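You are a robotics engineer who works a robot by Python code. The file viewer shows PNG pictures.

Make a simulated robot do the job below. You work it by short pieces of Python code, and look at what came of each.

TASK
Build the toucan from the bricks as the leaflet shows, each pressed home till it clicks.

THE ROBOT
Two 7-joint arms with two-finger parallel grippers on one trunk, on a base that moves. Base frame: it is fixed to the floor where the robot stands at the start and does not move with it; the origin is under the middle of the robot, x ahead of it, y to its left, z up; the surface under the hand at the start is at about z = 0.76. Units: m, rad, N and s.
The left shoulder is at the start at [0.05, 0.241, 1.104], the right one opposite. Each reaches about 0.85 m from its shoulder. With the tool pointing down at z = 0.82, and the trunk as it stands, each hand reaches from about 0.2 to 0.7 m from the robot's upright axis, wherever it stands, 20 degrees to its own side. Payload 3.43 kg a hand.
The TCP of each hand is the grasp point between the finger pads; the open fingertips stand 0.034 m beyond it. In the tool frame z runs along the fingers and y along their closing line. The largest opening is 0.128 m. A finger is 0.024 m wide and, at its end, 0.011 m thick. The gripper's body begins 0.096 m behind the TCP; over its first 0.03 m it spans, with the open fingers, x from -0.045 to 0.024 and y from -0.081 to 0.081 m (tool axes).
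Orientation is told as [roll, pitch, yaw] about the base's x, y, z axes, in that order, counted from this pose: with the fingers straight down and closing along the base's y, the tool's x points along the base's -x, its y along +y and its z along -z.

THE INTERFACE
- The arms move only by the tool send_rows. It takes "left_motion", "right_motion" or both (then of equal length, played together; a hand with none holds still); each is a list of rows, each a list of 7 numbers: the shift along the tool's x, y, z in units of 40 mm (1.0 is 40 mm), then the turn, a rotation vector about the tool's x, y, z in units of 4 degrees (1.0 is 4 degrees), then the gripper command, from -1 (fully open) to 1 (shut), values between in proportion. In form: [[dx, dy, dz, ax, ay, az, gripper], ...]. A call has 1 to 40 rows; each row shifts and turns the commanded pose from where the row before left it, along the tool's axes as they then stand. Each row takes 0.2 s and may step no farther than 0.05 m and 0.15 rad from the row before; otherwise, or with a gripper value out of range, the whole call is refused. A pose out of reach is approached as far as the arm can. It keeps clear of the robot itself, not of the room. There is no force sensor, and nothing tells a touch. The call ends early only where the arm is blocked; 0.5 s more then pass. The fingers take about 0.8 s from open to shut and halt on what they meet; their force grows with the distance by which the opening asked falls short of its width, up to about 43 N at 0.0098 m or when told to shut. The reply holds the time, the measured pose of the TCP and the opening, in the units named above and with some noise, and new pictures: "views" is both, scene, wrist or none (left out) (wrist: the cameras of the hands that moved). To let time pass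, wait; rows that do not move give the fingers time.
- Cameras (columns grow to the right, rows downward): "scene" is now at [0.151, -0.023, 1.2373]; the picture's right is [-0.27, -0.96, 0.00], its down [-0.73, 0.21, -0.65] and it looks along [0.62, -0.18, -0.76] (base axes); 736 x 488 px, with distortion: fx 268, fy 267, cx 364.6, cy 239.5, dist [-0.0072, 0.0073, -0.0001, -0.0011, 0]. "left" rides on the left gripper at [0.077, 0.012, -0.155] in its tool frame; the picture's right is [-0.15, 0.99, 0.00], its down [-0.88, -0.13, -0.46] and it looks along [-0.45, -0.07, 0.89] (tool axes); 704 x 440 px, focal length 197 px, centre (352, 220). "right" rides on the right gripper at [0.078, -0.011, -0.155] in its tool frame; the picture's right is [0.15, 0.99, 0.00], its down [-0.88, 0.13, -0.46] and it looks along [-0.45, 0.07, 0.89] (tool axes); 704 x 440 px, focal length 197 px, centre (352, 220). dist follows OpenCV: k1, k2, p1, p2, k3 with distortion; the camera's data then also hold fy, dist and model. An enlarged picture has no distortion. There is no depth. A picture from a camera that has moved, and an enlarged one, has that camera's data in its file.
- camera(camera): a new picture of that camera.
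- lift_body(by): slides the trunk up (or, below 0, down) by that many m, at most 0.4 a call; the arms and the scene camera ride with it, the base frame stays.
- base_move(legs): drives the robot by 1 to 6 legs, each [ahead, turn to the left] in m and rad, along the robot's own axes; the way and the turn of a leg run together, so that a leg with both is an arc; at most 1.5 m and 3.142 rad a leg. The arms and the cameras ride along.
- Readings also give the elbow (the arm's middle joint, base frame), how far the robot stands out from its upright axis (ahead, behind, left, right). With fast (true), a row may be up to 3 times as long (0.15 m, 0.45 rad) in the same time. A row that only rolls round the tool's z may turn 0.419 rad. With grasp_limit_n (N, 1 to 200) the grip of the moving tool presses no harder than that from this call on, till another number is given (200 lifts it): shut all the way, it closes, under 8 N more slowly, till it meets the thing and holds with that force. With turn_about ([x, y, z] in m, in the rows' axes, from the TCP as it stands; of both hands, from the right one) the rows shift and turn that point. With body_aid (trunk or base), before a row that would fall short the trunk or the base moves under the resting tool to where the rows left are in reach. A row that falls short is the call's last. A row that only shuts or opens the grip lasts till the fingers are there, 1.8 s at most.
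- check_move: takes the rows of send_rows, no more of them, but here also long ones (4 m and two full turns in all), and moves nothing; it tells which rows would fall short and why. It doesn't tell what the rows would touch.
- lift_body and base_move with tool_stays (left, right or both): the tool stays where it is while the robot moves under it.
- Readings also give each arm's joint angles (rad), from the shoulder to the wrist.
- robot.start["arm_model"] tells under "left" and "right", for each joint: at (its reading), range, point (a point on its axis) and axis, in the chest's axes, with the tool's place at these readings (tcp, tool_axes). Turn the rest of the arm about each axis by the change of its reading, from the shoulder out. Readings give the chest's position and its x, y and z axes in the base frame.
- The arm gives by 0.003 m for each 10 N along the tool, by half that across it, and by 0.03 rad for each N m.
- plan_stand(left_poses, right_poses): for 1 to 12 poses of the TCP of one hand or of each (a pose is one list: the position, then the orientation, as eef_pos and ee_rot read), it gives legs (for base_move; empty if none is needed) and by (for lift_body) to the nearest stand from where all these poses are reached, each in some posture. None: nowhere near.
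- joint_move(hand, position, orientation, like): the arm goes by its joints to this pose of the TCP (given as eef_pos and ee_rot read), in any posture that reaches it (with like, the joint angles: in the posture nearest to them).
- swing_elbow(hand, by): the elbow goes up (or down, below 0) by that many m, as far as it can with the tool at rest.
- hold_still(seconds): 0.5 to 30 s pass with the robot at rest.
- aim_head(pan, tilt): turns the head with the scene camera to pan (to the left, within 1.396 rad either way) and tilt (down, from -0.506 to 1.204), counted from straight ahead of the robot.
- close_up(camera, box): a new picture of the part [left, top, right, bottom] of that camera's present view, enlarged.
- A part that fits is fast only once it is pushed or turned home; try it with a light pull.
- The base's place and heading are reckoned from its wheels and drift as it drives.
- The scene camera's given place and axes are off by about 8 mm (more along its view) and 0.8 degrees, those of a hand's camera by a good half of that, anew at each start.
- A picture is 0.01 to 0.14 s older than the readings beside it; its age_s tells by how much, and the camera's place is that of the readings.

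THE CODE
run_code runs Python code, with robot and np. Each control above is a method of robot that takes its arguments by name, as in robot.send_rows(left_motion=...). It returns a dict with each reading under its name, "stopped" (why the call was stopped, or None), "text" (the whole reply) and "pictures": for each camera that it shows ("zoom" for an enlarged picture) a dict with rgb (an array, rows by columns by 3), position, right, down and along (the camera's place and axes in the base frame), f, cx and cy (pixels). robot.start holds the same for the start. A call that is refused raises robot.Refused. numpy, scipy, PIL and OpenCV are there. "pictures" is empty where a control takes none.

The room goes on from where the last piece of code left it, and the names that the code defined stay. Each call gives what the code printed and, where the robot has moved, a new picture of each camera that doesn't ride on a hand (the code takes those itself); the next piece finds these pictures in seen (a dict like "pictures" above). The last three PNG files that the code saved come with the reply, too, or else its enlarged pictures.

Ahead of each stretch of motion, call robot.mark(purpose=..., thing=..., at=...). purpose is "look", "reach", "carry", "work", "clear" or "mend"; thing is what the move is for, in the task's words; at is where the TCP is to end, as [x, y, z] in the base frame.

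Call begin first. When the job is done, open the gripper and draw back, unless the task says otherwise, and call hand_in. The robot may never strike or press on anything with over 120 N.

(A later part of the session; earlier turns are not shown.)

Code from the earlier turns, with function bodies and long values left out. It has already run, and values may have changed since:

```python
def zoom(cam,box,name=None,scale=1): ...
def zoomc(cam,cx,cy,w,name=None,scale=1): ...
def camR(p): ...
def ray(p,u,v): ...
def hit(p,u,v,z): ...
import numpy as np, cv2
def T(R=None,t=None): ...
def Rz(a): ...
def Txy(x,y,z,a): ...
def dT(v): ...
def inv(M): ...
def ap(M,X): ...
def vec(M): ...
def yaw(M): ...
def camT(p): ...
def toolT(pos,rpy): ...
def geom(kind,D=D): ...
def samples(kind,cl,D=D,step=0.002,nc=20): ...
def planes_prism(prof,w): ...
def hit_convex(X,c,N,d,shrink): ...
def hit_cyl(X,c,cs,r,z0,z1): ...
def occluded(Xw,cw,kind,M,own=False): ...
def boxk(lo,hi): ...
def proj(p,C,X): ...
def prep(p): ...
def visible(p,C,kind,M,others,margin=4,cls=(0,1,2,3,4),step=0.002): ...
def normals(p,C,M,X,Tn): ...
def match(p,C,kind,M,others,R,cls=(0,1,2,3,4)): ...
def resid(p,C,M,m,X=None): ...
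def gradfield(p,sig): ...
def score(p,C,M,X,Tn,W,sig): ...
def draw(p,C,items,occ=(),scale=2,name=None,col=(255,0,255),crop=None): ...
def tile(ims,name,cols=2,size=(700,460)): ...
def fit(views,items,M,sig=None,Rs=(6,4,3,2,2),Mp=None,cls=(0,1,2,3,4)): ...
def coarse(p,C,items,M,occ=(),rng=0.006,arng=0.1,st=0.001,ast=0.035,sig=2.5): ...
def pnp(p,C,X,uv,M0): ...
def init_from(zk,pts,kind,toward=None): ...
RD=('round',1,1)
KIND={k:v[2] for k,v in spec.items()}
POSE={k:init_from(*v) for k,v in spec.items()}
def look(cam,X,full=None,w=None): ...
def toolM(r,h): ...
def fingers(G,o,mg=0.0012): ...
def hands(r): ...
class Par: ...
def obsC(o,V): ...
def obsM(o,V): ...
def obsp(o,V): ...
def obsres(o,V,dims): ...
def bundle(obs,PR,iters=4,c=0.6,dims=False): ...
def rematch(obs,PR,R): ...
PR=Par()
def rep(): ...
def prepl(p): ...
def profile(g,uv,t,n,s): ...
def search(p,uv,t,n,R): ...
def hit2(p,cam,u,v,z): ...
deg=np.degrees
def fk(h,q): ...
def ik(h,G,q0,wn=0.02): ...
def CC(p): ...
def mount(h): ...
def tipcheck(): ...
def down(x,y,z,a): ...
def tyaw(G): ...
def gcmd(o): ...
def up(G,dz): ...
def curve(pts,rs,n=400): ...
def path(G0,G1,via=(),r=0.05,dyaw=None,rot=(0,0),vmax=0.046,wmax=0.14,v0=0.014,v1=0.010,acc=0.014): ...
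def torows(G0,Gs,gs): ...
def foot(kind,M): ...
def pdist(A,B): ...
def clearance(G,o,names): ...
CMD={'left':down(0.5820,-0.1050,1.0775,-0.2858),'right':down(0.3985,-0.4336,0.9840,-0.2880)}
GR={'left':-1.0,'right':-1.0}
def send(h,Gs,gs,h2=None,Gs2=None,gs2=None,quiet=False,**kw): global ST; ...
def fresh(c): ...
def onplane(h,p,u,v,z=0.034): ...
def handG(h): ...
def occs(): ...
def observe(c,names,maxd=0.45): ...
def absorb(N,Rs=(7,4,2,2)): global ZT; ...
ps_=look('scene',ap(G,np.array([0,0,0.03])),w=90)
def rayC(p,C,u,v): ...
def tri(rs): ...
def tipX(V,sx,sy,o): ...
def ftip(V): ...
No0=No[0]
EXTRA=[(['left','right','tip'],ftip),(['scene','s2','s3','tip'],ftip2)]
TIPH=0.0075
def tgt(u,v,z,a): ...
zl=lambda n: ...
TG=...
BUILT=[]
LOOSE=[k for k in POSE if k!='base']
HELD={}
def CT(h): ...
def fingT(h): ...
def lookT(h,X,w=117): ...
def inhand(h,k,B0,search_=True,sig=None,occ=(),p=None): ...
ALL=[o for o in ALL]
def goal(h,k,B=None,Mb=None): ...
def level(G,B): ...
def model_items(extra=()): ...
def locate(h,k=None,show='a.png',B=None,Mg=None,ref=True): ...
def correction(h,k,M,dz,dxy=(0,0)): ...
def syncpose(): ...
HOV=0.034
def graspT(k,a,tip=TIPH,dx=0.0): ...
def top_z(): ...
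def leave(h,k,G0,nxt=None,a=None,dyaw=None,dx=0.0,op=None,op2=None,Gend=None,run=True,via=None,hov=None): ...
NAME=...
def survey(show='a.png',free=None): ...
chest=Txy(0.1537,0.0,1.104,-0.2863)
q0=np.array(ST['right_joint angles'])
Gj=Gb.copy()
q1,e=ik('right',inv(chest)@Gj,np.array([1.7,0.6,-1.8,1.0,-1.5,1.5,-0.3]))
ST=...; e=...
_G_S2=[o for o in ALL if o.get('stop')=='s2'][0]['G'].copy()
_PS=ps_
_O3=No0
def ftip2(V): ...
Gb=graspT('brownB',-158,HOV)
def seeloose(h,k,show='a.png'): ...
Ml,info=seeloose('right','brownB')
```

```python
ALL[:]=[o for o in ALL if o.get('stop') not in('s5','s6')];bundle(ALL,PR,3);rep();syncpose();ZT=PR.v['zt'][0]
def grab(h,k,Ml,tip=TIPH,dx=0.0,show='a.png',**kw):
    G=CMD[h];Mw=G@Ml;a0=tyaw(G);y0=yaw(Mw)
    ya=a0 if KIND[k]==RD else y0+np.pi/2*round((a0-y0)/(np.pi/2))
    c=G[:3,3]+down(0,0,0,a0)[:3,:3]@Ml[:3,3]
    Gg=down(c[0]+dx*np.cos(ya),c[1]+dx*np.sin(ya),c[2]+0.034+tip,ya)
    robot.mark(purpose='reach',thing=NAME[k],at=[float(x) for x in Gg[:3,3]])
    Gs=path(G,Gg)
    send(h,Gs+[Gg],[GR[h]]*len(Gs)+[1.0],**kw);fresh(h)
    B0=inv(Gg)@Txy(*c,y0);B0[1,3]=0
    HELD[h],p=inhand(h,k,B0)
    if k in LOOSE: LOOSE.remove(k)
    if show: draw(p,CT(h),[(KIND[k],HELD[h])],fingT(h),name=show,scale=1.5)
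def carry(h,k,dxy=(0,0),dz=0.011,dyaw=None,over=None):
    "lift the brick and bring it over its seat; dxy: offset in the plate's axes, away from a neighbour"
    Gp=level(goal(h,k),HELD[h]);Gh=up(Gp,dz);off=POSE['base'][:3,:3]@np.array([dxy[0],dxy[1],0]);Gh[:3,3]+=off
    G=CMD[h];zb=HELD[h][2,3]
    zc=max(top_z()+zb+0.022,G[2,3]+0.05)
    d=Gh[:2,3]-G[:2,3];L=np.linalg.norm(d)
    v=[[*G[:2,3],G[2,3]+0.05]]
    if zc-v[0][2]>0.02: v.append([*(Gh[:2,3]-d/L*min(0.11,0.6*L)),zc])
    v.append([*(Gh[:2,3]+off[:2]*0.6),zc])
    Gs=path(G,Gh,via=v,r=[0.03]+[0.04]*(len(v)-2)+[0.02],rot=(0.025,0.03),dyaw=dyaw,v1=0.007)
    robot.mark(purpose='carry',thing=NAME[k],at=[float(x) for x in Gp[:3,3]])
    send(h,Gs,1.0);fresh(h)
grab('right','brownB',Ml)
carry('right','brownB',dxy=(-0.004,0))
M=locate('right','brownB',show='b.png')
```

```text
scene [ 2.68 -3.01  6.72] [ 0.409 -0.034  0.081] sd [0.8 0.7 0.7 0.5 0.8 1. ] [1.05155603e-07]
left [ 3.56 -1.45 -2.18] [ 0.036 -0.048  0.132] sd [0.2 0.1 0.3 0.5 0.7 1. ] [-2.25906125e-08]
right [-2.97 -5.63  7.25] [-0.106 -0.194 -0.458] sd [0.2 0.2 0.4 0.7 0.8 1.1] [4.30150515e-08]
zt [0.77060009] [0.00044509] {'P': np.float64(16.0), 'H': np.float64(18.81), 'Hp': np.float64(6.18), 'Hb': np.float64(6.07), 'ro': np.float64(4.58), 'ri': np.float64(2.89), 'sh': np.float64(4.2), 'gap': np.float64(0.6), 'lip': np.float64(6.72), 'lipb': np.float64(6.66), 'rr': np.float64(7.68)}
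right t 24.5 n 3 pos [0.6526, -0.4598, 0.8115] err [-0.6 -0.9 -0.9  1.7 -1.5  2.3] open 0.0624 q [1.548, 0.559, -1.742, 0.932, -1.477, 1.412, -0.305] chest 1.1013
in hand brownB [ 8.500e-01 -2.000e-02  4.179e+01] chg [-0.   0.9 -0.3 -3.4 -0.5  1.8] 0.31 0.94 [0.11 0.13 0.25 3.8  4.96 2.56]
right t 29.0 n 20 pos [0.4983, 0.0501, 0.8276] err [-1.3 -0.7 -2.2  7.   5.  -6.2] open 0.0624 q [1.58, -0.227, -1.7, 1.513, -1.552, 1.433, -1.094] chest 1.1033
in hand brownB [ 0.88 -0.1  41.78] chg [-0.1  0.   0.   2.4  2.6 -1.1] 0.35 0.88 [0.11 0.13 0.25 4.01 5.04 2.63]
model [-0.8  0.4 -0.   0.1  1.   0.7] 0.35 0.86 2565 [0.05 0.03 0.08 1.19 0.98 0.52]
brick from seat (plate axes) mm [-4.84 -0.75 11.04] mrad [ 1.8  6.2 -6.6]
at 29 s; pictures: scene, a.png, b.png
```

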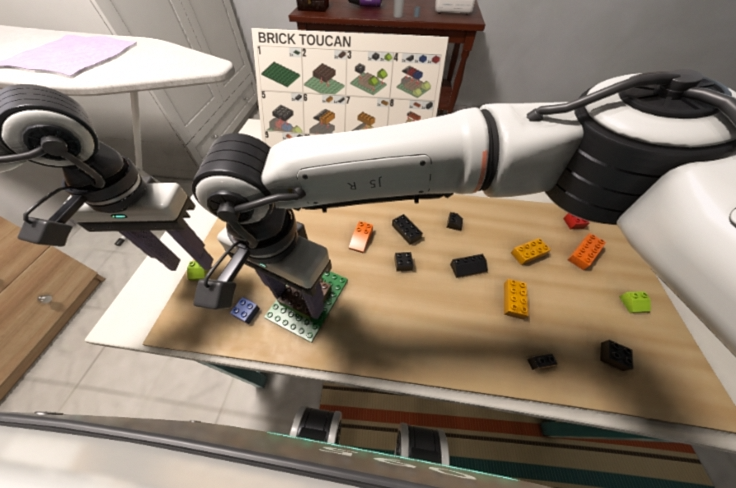

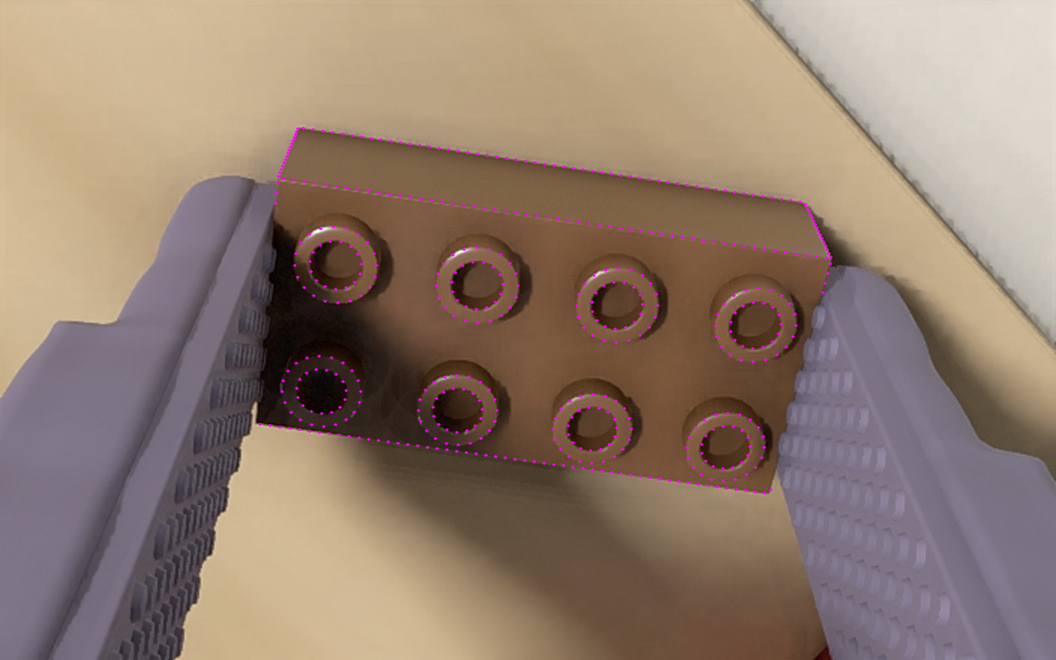

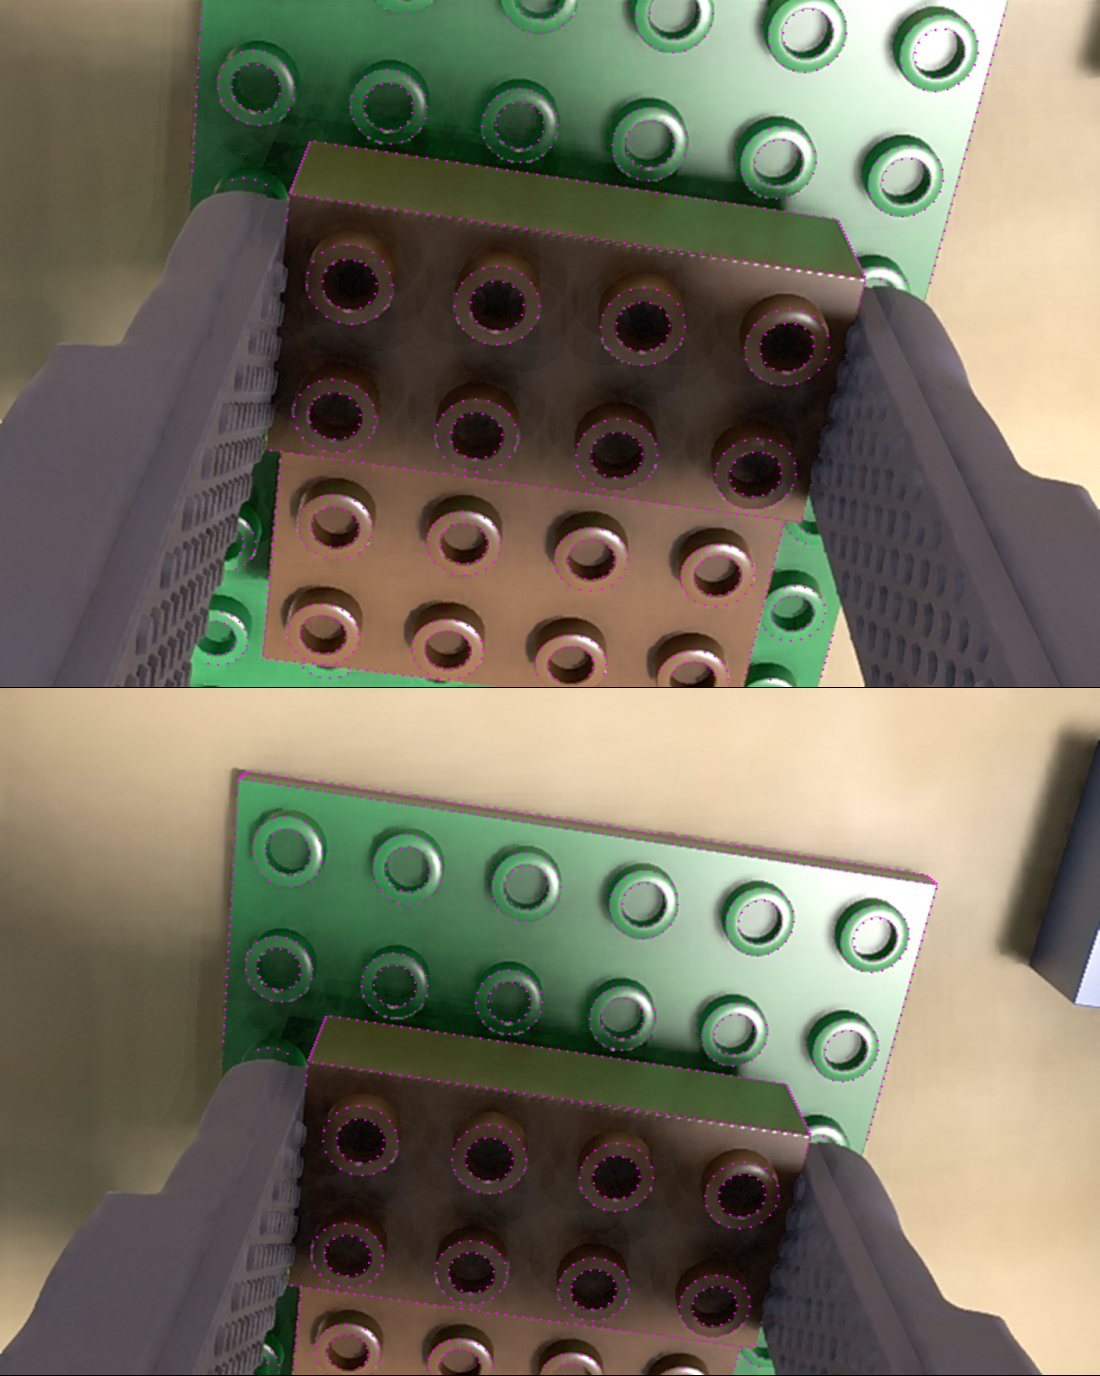

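```python
def err(h,k,M):
    E=inv(M@TG[k])@HELD[h];return TG[k][:3,:3]@E[:3,3]*1000,TG[k][:3,:3]@vec(E)[3:]*1000
def align(h,k,M,dz=0.0064,dxy=(0,0),show=None):
    G1=correction(h,k,M,dz,dxy)
    robot.mark(purpose='carry',thing=NAME[k],at=[float(x) for x in G1[:3,3]])
    send(h,[G1],1.0);fresh(h)
    return locate(h,k,show=show)
def press(h,k,M,over=0.010,show='a.png'):
    G0=correction(h,k,M,0.0003)
    robot.mark(purpose='work',thing=NAME[k],at=[float(x) for x in G0[:3,3]])
    send(h,[up(G0,z) for z in(0.003,-0.001,-(0.001+over)/2,-over)],1.0);fresh(h)
    return G0,locate(h,k,show=show)
M=align('right','brownB',M)
e,a=err('right','brownB',M)
if np.hypot(*e[:2])<1.0:
    G0,M=press('right','brownB',M)
```

```text
right t 29.6 n 1 pos [0.5026, 0.0475, 0.8247] err [-1.5 -1.2 -0.5 -3.4  5.8 -0.8] open 0.0624 q [1.574, -0.232, -1.709, 1.494, -1.552, 1.435, -1.119] chest 1.1033
in hand brownB [ 0.9  -0.13 41.77] chg [-0.   0.   0.   0.9  1.6 -0.6] 0.36 0.86 [0.11 0.13 0.26 4.13 4.98 2.62]
model [-0.7  0.2 -1.4  0.3  0.2 -0.4] 0.37 0.87 2492 [0.05 0.03 0.08 1.2  0.98 0.53]
brick from seat (plate axes) mm [-0.63 -0.56  7.12] mrad [-7.9  3.4  1.8]
right t 30.6 n 4 pos [0.5054, 0.0486, 0.819] err [ 0.5 -0.2 10.7  1.1  1.7 -2. ] open 0.0624 q [1.56, -0.234, -1.721, 1.482, -1.564, 1.422, -1.126] chest 1.104
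in hand brownB [ 0.88 -0.15 41.68] chg [-0.  -0.   0.1 -2.1  0.2 -0.8] 0.37 0.83 [0.11 0.14 0.25 4.01 5.01 2.66]
model [ 1.7  0.9 -0.6  0.2  0.1  1.6] 0.33 0.86 2401 [0.04 0.03 0.08 1.19 0.92 0.52]
brick from seat (plate axes) mm [-0.05 -0.1   0.14] mrad [-4.6 -0.1 -1.5]
at 31 s; pictures: scene, a.png
```

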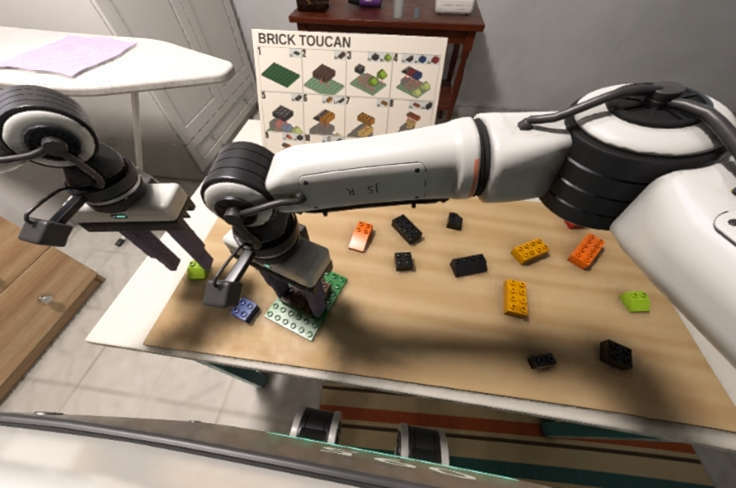

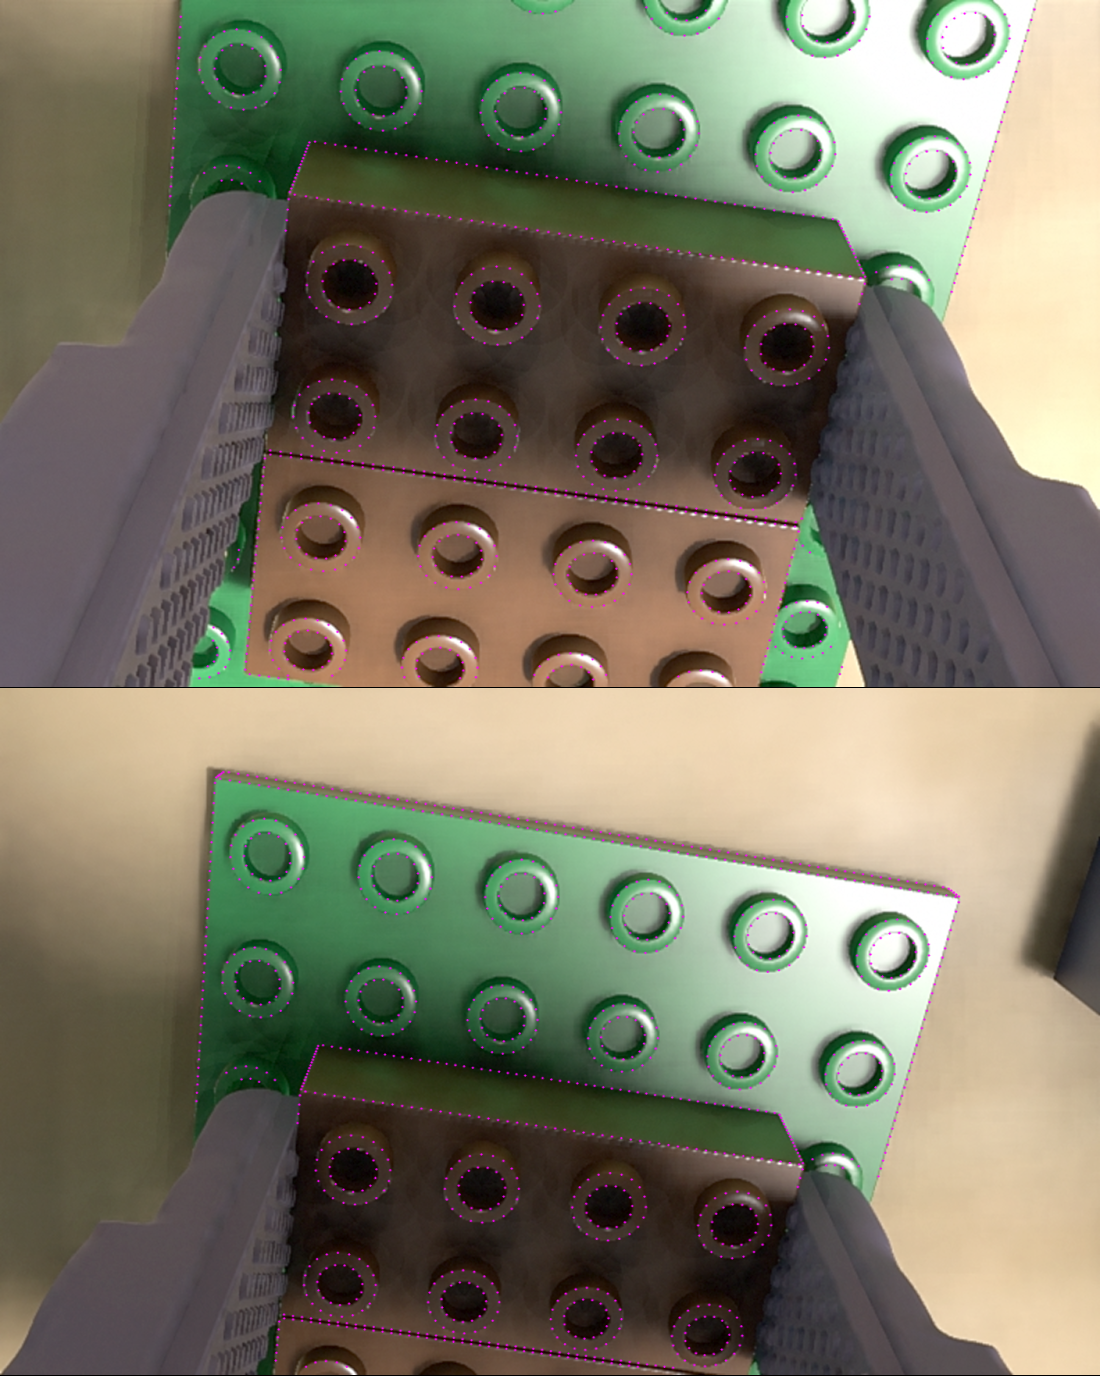

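```python
def pull(h,k,G0,dz=0.0028):
    z0=ST[h+'_eef_pos'][2]
    robot.mark(purpose='work',thing=NAME[k],at=[float(x) for x in up(G0,dz)[:3,3]])
    send(h,[up(G0,-0.002),up(G0,dz)],1.0,quiet=True,nocheck=True);fresh(h)
    M=locate(h,k,show=None);e,a=err(h,k,M);print('hand rose',round((ST[h+'_eef_pos'][2]-z0)*1000,1))
    return abs(e[2])<0.8
ok=pull('right','brownB',G0)
if ok:
    r=leave('right','brownB',G0,'limeB',-5.6)
    _=survey()
```

```text
in hand brownB [ 0.86 -0.15 41.62] chg [ 0.  -0.   0.1 -1.4  0.4 -0.3] 0.41 0.85 [0.11 0.14 0.25 4.16 5.01 2.71]
model [-0.6  3.   0.6 -0.9  0.8  2.5] 0.93 0.38 1779 [0.06 0.04 0.12 1.62 1.47 0.78]
brick from seat (plate axes) mm [0.49 0.26 2.72] mrad [-5.3 -1.1 -0.9]
hand rose 2.0
at 31 s; pictures: scene, 297_zoom.png, 298_zoom.png, 299_zoom.png
```

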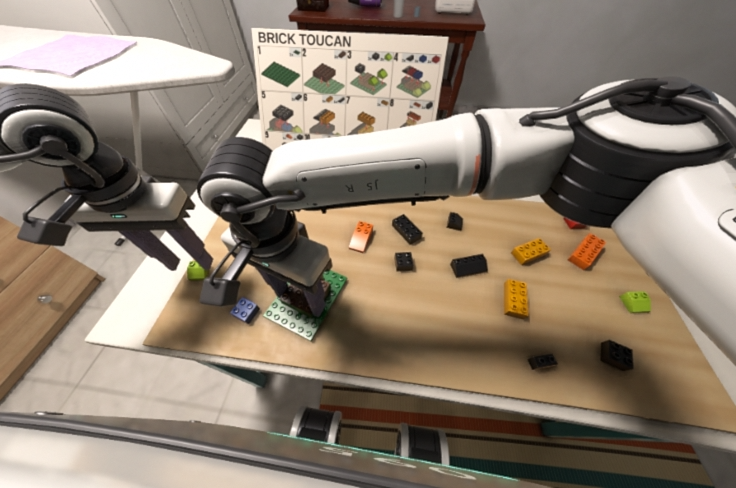

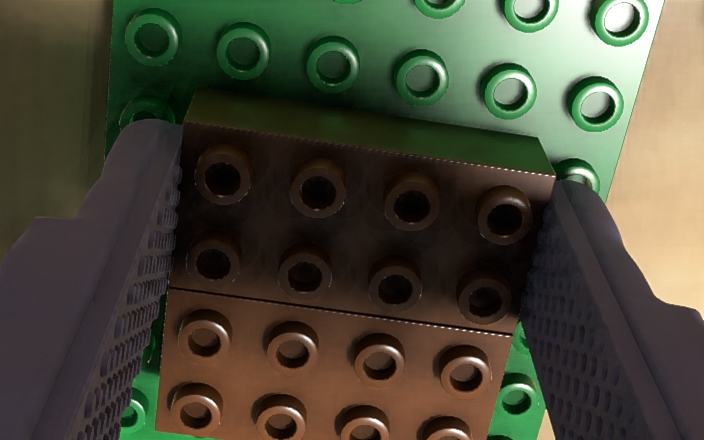

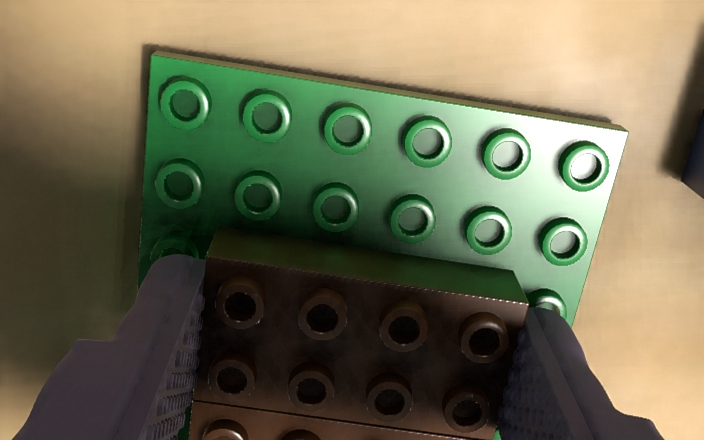

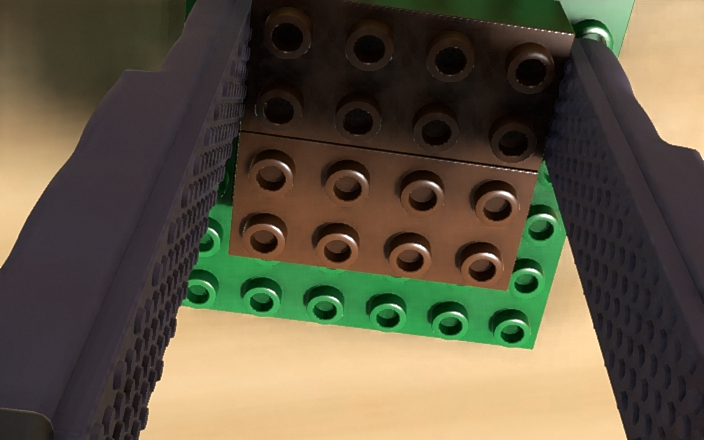

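```python
LASTM={}
def locate(h,k=None,show='a.png',B=None,prev=False):
    "pose of the model in the tool frame (and of the held brick)"
    C=CT(h);G=handG(h);M0=inv(G)@POSE['base'];oc=fingT(h)
    if k:
        B,p1=inhand(h,k,HELD[h] if B is None else B,search_=B is not None,sig=[.001,.001,.001,.008,.008,.008 if KIND[k]!=RD else 1e-4]);HELD[h]=B;oc=oc+[(KIND[k],B)]
    else: p1=lookT(h,np.array([0,0,0.035]))
    zc=(TG[k][2,3] if k else 0.02)*0.5
    ps=[p1]+[lookT(h,ap(M0,np.array([x,0,zc])),w=150) for x in(-0.035,0.035)]
    it=model_items();V=[(p,C,oc) for p in ps];sg=[.003,.003,.002,.002,.002,.01]
    def run(Ms): return fit(V,it,Ms,sig=sg,Rs=(7,5,3,2,2),Mp=Ms)
    cands=[]
    if prev: cands.append(run(LASTM[h]))
    for dz in(0,0.002,-0.002):
        if cands and max(c[1]['inl'] for c in cands)>0.72: break
        Ms,sc=coarse(ps[1] if len(BUILT)<8 else p1,C,it,M0@T(t=[0,0,dz]),oc,rng=0.0036,arng=0,st=0.0006,sig=2.5);cands.append(run(Ms))
    M,info=max(cands,key=lambda c:c[1]['inl']);LASTM[h]=M;LASTM['inl']=info['inl']
    print('model',np.round(vec(inv(M0)@M)*1000,1),info['med'],info['inl'],info['n'],info['sd'])
    if k:
        goal(h,k);e,a=err(h,k,M);print('brick from seat (plate axes) mm',np.round(e,2),'mrad',np.round(a,1))
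    items=[(kk,M@L) for kk,L in it]+([(KIND[k],B)] if k else [])
    LASTM['draw']=(ps,C,items,fingT(h))
    if show: tile([draw(p,C,items,fingT(h)) for p in ps[:2]],show,2,(780,488))
    return M
def press(h,k,M,over=0.010,show='a.png'):
    G0=correction(h,k,M,0.0002)
    robot.mark(purpose='work',thing=NAME[k],at=[float(x) for x in G0[:3,3]])
    send(h,[up(G0,z) for z in(0.003,-0.001,-(0.001+over)/2,-over)],1.0);fresh(h)
    return G0,locate(h,k,show=show)
def pull(h,k,G0,dz=0.0028):
    z0=ST[h+'_eef_pos'][2]
    robot.mark(purpose='work',thing=NAME[k],at=[float(x) for x in up(G0,dz)[:3,3]])
    send(h,[up(G0,-0.002),up(G0,dz)],1.0,quiet=True,nocheck=True);fresh(h)
    M=locate(h,k,show=None,prev=True);e,a=err(h,k,M);print('hand rose',round((ST[h+'_eef_pos'][2]-z0)*1000,1))
    return abs(e[2])<0.8
LASTM['right']=M
M=locate('right','brownB',prev=True)
if abs(err('right','brownB',M)[0][2])<0.8:
    r=leave('right','brownB',G0,'limeB',-5.6)
    _=survey('b.png')
```

```text
in hand brownB [ 0.87 -0.15 41.59] chg [-0.   0.   0.  -0.6  0.2 -0.2] 0.38 0.85 [0.11 0.14 0.25 4.12 4.99 2.67]
model [-0.1  3.4  3.1 -1.1  1.4  3.5] 0.33 0.87 2406 [0.04 0.03 0.07 1.19 0.92 0.52]
brick from seat (plate axes) mm [-0.03 -0.1   0.19] mrad [-5.2 -2.2 -2.1]
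right t 36.0 n 16 pos [0.4238, -0.5341, 0.8401] err [-0.1  0.3  1.5 -0.7  3.1 -0.1] open 0.0479 q [1.564, 1.372, -1.665, 1.799, -1.595, 1.475, -2.901] chest 1.1082
model moved [ 0.  -0.7  0.1 -0.1 -0.2  0.3] 0.81 0.52
model at [0.5152 0.0396 0.7707] -33.67
at 36 s; pictures: scene, a.png, b.png
```

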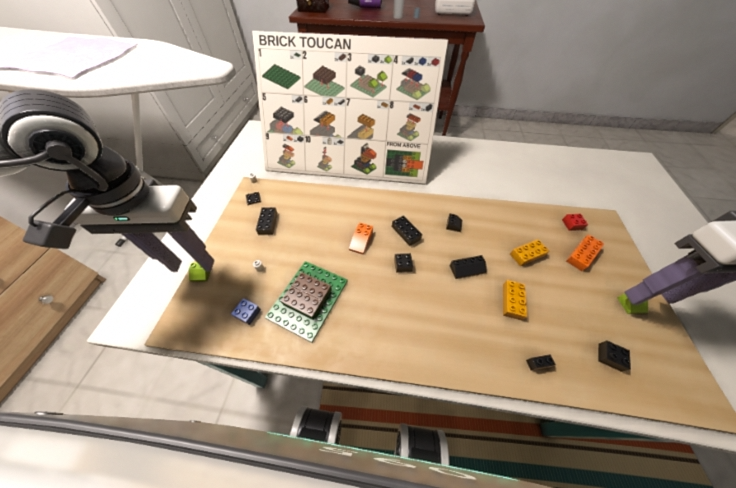

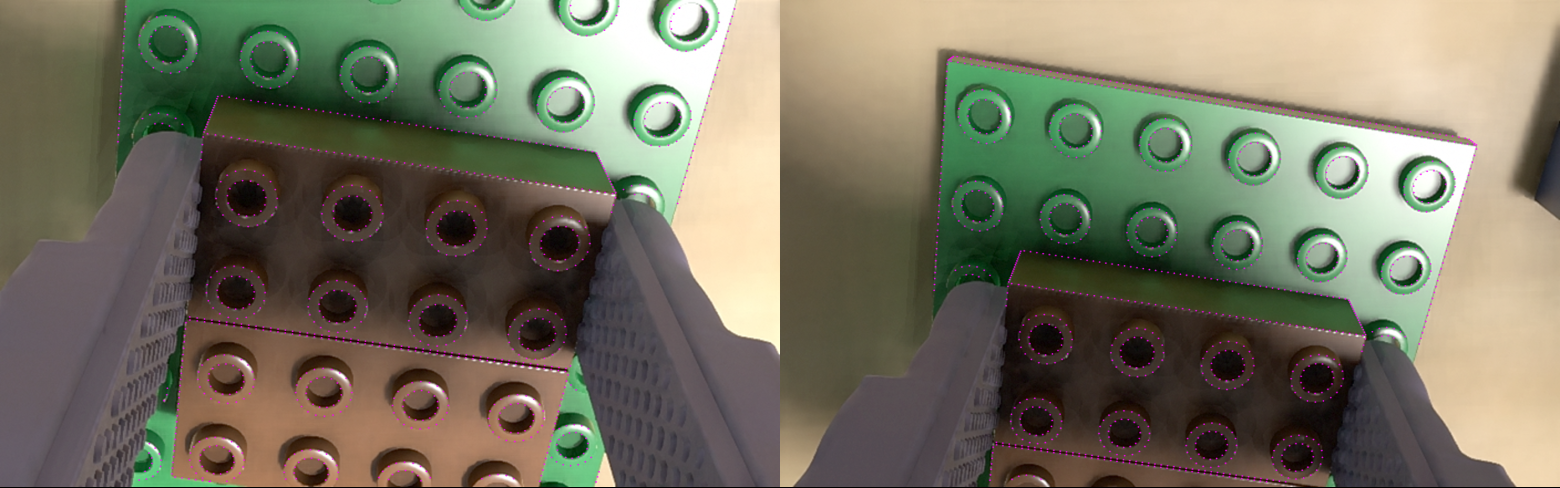

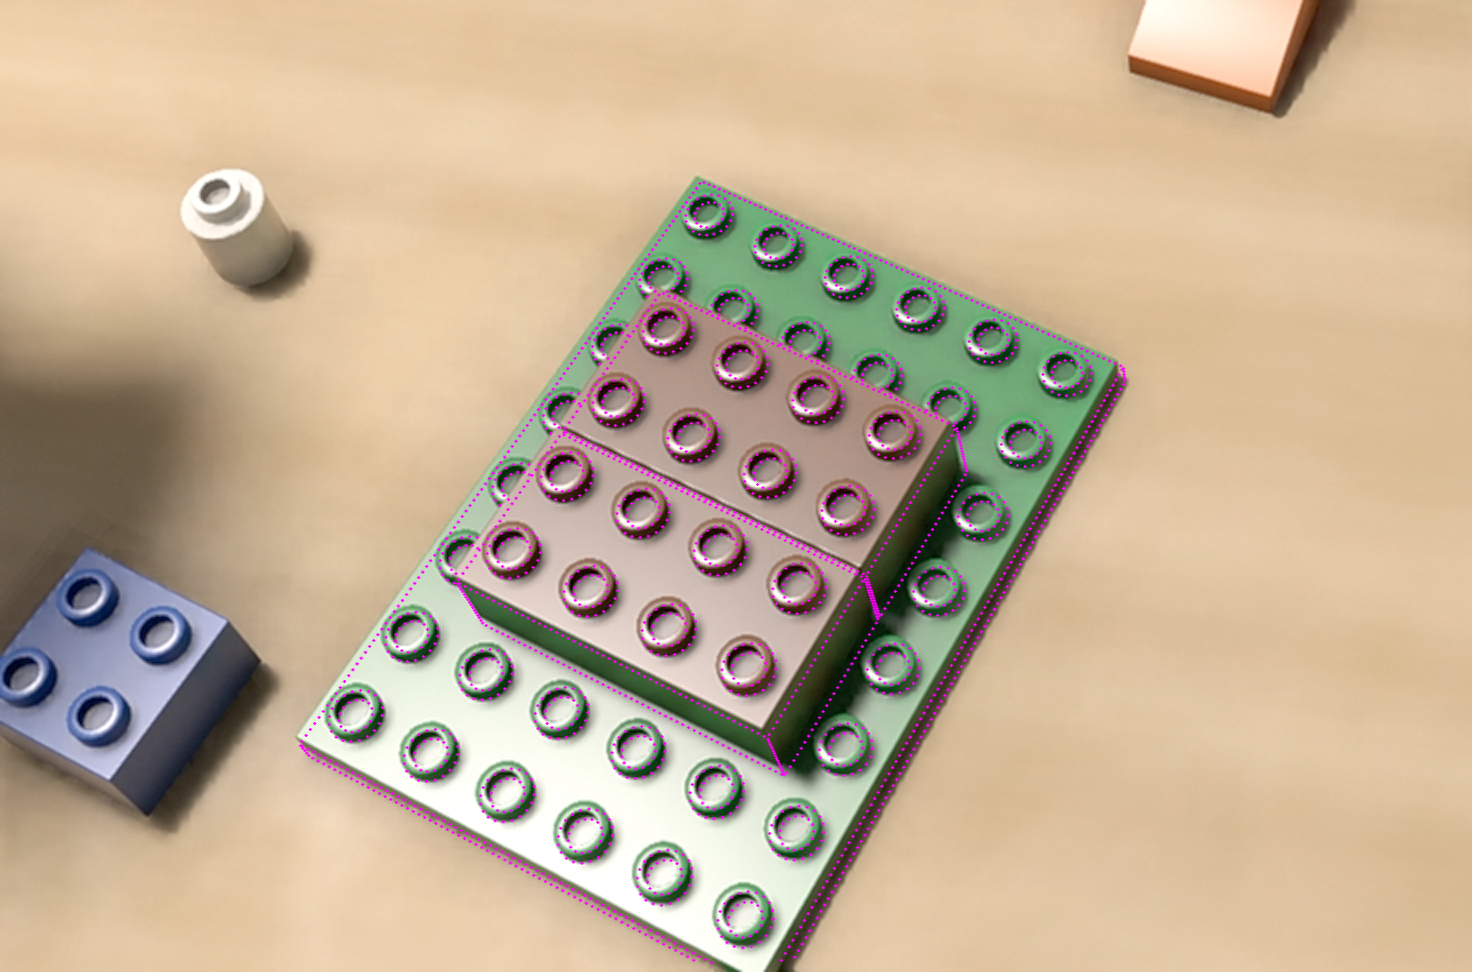

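```python
def fit2(V,it,M0,sig,rng=0.004,dzs=(0,),good=0.75,cv=0,first=(),arng=0):
    cands=[]
    def run(Ms,Rs=(3,2,2)):
        try: cands.append(fit(V,it,Ms,sig=sig,Rs=Rs,Mp=Ms))
        except Exception as e: pass
        return bool(cands) and max(c[1]['inl'] for c in cands)>good
    p,C,oc=V[cv]
    done=any(run(Ms,(4,3,2,2)) for Ms in first)
    for dz in dzs:
        if done: break
        Ms,sc=coarse(p,C,it,M0@T(t=[0,0,dz]),oc,rng=rng,arng=arng,ast=max(arng,1e-3),st=0.0006,sig=1.6)
        Ms,sc=coarse(p,C,it,Ms,oc,rng=0.0006,arng=0.008 if sig[5]>1e-3 else 0,ast=0.004,st=0.0002,sig=1.0)
        if run(Ms,(4,3,2,2,2)): break
        try: Ms=fit(V,it,Ms,sig=sig,Rs=(10,7,5,3),Mp=Ms,cls=(0,1))[0]
        except Exception as e: pass
        if run(Ms): break
    return max(cands,key=lambda c:c[1]['inl'])
def survey(show='a.png'):
    "the model's place from the scene camera"
    fresh('scene');fresh('left');fresh('right');oc=occs();zc=(top_z()-ZT)/2
    p=look('scene',POSE['base'][:3,3]+[0,0,zc*0.9],w=max(135,135+zc*900));C=CC(p);it=model_items()
    M,info=fit2([(p,C,oc)],it,POSE['base'],[.01,.01,.001,.001,.001,.05],rng=0.005,dzs=(0,.0015,-.0015),arng=0.015)
    print('model moved',np.round(vec(inv(POSE['base'])@M)*1000,1),info['med'],info['inl'])
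    POSE['base']=Txy(M[0,3],M[1,3],ZT,yaw(M));print('model at',np.round(M[:3,3],4),round(deg(yaw(M)),2))
    if show: draw(p,C,[(kk,M@L) for kk,L in it],oc,name=show,scale=1.5)
    return p,C,M
def seeloose(h,k,show='a.png'):
    "the brick's pose in the tool frame, seen from the stop above it"
    fresh(h);C=CT(h);M0=inv(handG(h))@POSE[k];oc=fingT(h);it=[(KIND[k],np.eye(4))]
    p=lookT(h,ap(M0,np.array([0,0,.012])))
    M,info=fit2([(p,C,oc)],it,M0,[.003,.003,.0012,.002,.002,.01 if KIND[k]!=RD else 1e-4],dzs=(0,.0015,-.0015))
    print('loose',k,'in tool',np.round(M[:3,3]*1000,1),'chg',np.round(vec(inv(M0)@M)*1000,1),info['med'],info['inl'])
    if show: draw(p,C,[(KIND[k],M)],oc,name=show,scale=1.2)
    return M,info
def inhand(h,k,B0,search_=True,sig=None,occ=(),p=None):
    p=p or lookT(h,ap(B0,np.array([0,0,0.014])),w=130 if max(KIND[k][1:])>=4 else 117);C=CT(h);oc=fingT(h)+list(occ);it=[(KIND[k],np.eye(4))]
    B,info=fit2([(p,C,oc)],it,B0,sig or [.003,.003,.0012,.008,.008,.01 if KIND[k]!=RD else 1e-4],rng=0.003,dzs=(0,.0012,-.0012),first=() if search_ else (B0,),good=0.7)
    e=vec(inv(B0)@B)
    print('in hand',k,np.round(B[:3,3]*1000,2).tolist(),'chg',np.round(e*1000,1),info['med'],info['inl'],info['sd'][:3])
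    return B,p
def locate(h,k=None,show='a.png',B=None,prev=False):
    "pose of the model in the tool frame (and of the held brick)"
    C=CT(h);G=handG(h);M0=inv(G)@POSE['base'];oc=fingT(h);it=model_items()
    if k:
        near=[(kk,(LASTM[h] if prev else M0)@L) for kk,L in it[1:]]
        B,p1=inhand(h,k,HELD[h] if B is None else B,search_=B is not None,sig=[.001,.001,.001,.008,.008,.008 if KIND[k]!=RD else 1e-4],occ=near);HELD[h]=B;oc=oc+[(KIND[k],B)]
    else: p1=lookT(h,np.array([0,0,0.035]))
    zc=(TG[k][2,3] if k else 0.02)*0.5
    ps=[p1]+[lookT(h,ap(M0,np.array([x,0,zc])),w=150) for x in(-0.035,0.035)]
    M,info=fit2([(p,C,oc) for p in ps],it,M0,[.003,.003,.002,.002,.002,.01],dzs=(0,.002,-.002),cv=1,first=(LASTM[h],) if prev else (),good=0.72)
    LASTM[h]=M;LASTM['inl']=info['inl']
    print('model',np.round(vec(inv(M0)@M)*1000,1),info['med'],info['inl'],info['n'],info['sd'][:3])
    if k:
        goal(h,k);e,a=err(h,k,M);print('>> brick from seat (plate axes) mm',np.round(e,2),'mrad',np.round(a,1))
    items=[(kk,M@L) for kk,L in it]+([(KIND[k],B)] if k else [])
    if show: tile([draw(p,C,items,fingT(h)) for p in ps[:2]],show,2,(780,488))
    return M
_=survey(None)
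Ml,info=seeloose('left','limeA')
```

```text
model moved [ 0.9  1.8 -0.2 -0.2  0.   1.4] 0.24 0.87
model at [0.5169 0.0406 0.7704] -33.59
loose limeA in tool [-1.6  3.  67.1] chg [ 1.5  1.3  0.2 -0.  -0.1 -1.2] 0.32 0.93
at 36 s; pictures: a.png
```

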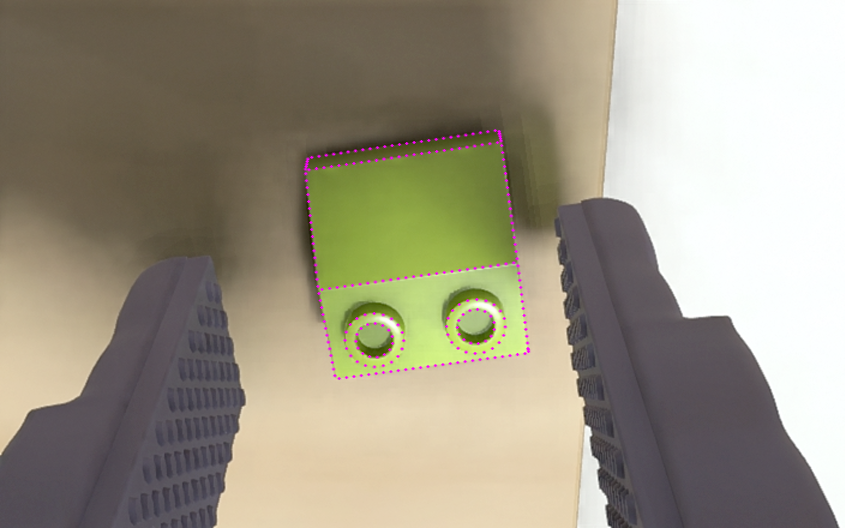

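```python
grab('left','limeA',Ml,show=None)
carry('left','limeA',dxy=(-0.004,0))
M=locate('left','limeA',show='a.png')
if LASTM['inl']>0.7: M=align('left','limeA',M,show='b.png')
```

```text
left t 37.8 n 3 pos [0.5972, 0.2461, 0.8104] err [-0.2  0.2 -2.   3.  -0.3  8.5] open 0.0305 q [1.649, 1.391, -1.874, 2.117, -1.681, 1.374, -2.224] chest 1.1082
in hand limeA [0.55, 0.02, 40.76] chg [ 0.6 -0.   0.7  1.3 -2.1 12.3] 0.3 0.84 [0.22 0.13 0.5 ]
left t 39.9 n 8 pos [0.4911, 0.0961, 0.8266] err [-0.6  0.4 -2.2 -4.1  2.8  0.7] open 0.0305 q [1.655, 0.939, -1.84, 2.409, -1.688, 1.396, -1.979] chest 1.1045
in hand limeA [0.6, 0.0, 40.62] chg [ 0.   0.   0.1  0.8 -0.9  1. ] 0.31 0.82 [0.21 0.13 0.47]
model [ 0.2 -0.1 -0.   0.3 -0.2 -1.9] 0.23 0.92 1893 [0.08 0.04 0.12]
>> brick from seat (plate axes) mm [-3.77 -0.21 10.77] mrad [-4.4  1.5  4.1]
left t 40.5 n 1 pos [0.4963, 0.096, 0.8232] err [ 1.3  2.2 -1.2 -5.3  1.2  3.7] open 0.0305 q [1.646, 0.934, -1.843, 2.393, -1.698, 1.391, -1.988] chest 1.1044
in hand limeA [0.65, 0.02, 40.53] chg [ 0.  -0.   0.1  0.  -0.6 -0. ] 0.33 0.83 [0.21 0.13 0.47]
model [-0.6  1.1 -1.6  0.1  0.6 -2.5] 0.25 0.91 1935 [0.07 0.04 0.11]
>> brick from seat (plate axes) mm [-0.31  0.55  7.01] mrad [-3.8  3.4  4.3]
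at 40 s; pictures: scene, a.png, b.png
```

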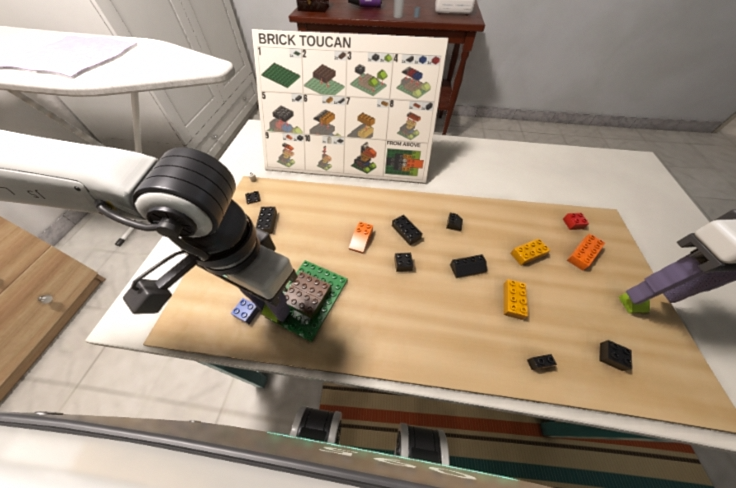

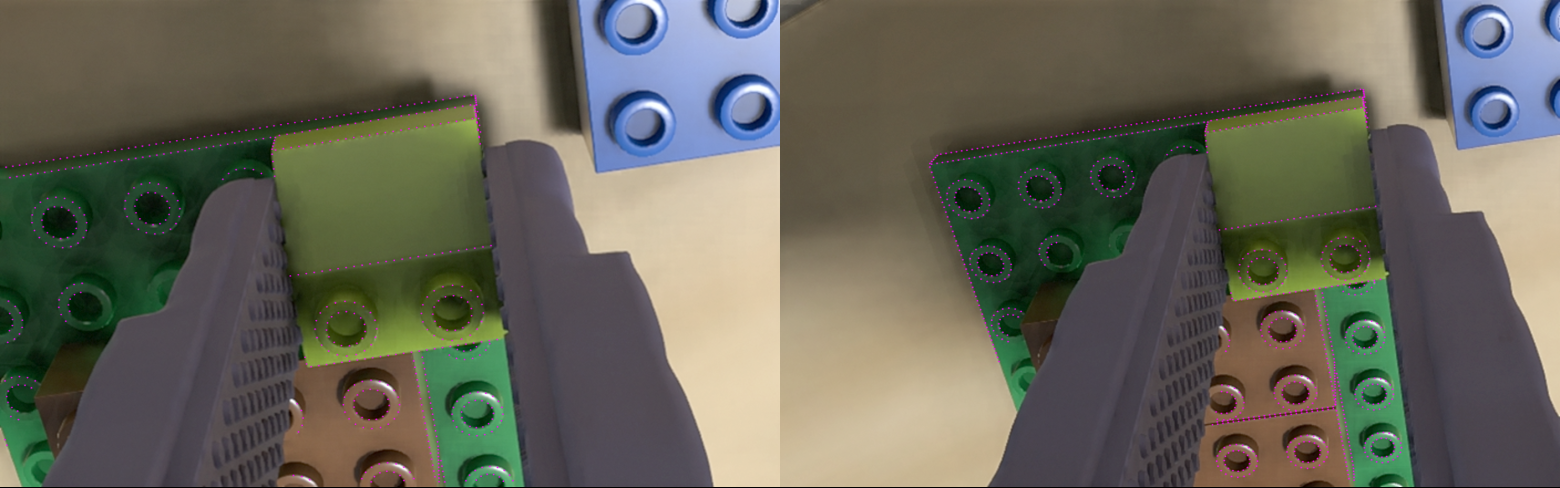

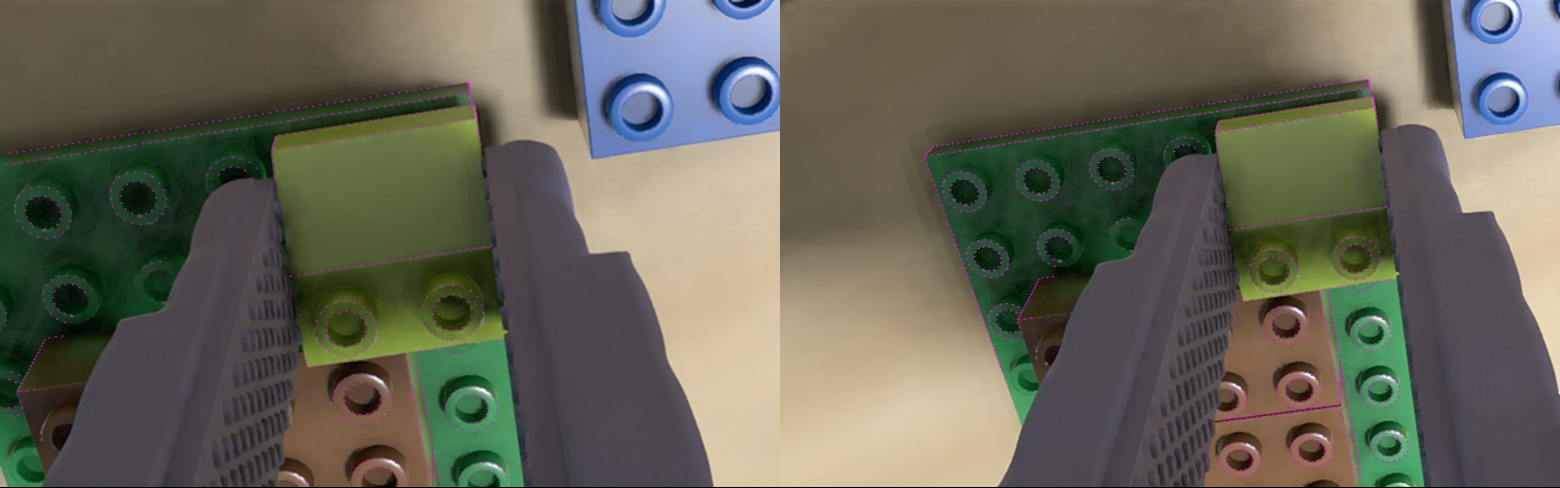

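```python
Gt=POSE['base']@inv(M);print(np.round((inv(Gt)@POSE['blue'])[:3,3]*1000,1),clearance(Gt,0.032,['blue']),clearance(Gt,0.038,['blue']))
G0,M=press('left','limeA',M,over=0.008)
```

```text
[22.5 47.8 53.9] {'blue': -0.2} {'blue': -3.2}
left t 41.5 n 4 pos [0.4944, 0.094, 0.8163] err [-0.5  0.9  6.7 -1.8 -6.1  2. ] open 0.0305 q [1.625, 0.925, -1.854, 2.388, -1.728, 1.384, -1.988] chest 1.1051
in hand limeA [0.61, 0.02, 40.61] chg [-0.   0.  -0.1 -0.3 -1.1 -0.1] 0.39 0.82 [0.21 0.13 0.46]
model [-1.1 -0.2  0.7 -1.2  1.2 -2.4] 0.25 0.93 1796 [0.07 0.04 0.11]
>> brick from seat (plate axes) mm [-0.03 -0.01  0.28] mrad [ 0.8 -0.4 -3.3]
at 42 s; pictures: scene, a.png
```

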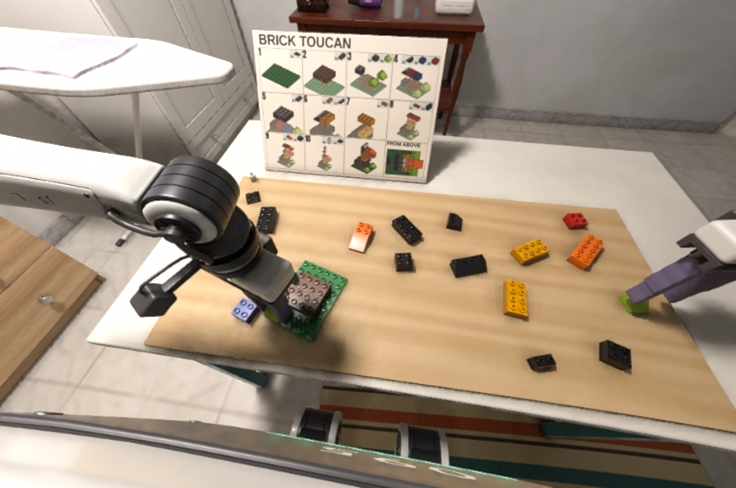

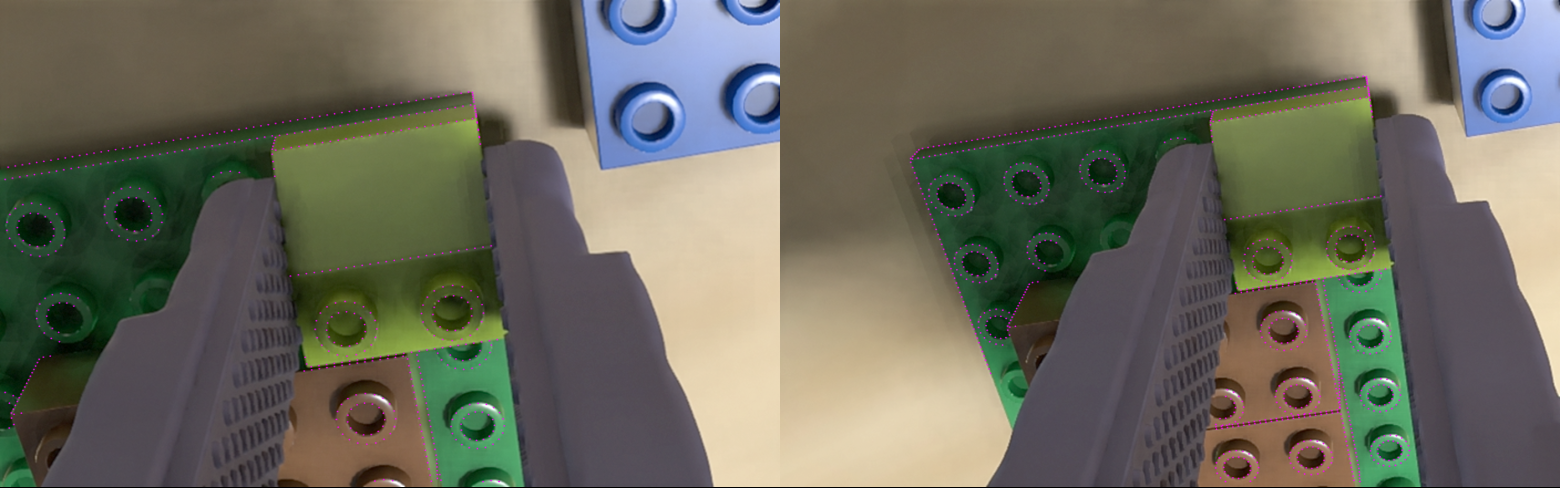

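```python
ok=pull('left','limeA',G0)
if ok:
    r=leave('left','limeA',G0,'k22A',-4,op=0.0355)
    Ml,info=seeloose('left','k22A')
```

```text
in hand limeA [0.66, 0.03, 40.52] chg [ 0.  -0.   0.1 -0.2 -0.7 -0.7] 0.36 0.84 [0.21 0.13 0.46]
model [-0.3 -0.7  1.5 -3.7  7.4 -2.8] 0.26 0.91 1774 [0.08 0.04 0.11]
>> brick from seat (plate axes) mm [-0.15  0.01  0.46] mrad [ 1.1 -0.1 -2.9]
hand rose 2.5
left t 45.8 n 9 pos [0.564, -0.1456, 0.8388] err [ 1.3  0.5  0.2 -1.1 -1.9 -0. ] open 0.0485 q [1.63, 0.136, -1.74, 1.531, -1.504, 1.412, -1.541] chest 1.1042
loose k22A in tool [ 0.7 -0.2 68. ] chg [-0.5 -0.6  0.  -0.1  0.  -4.8] 0.47 0.8
at 46 s; pictures: scene, a.png
```

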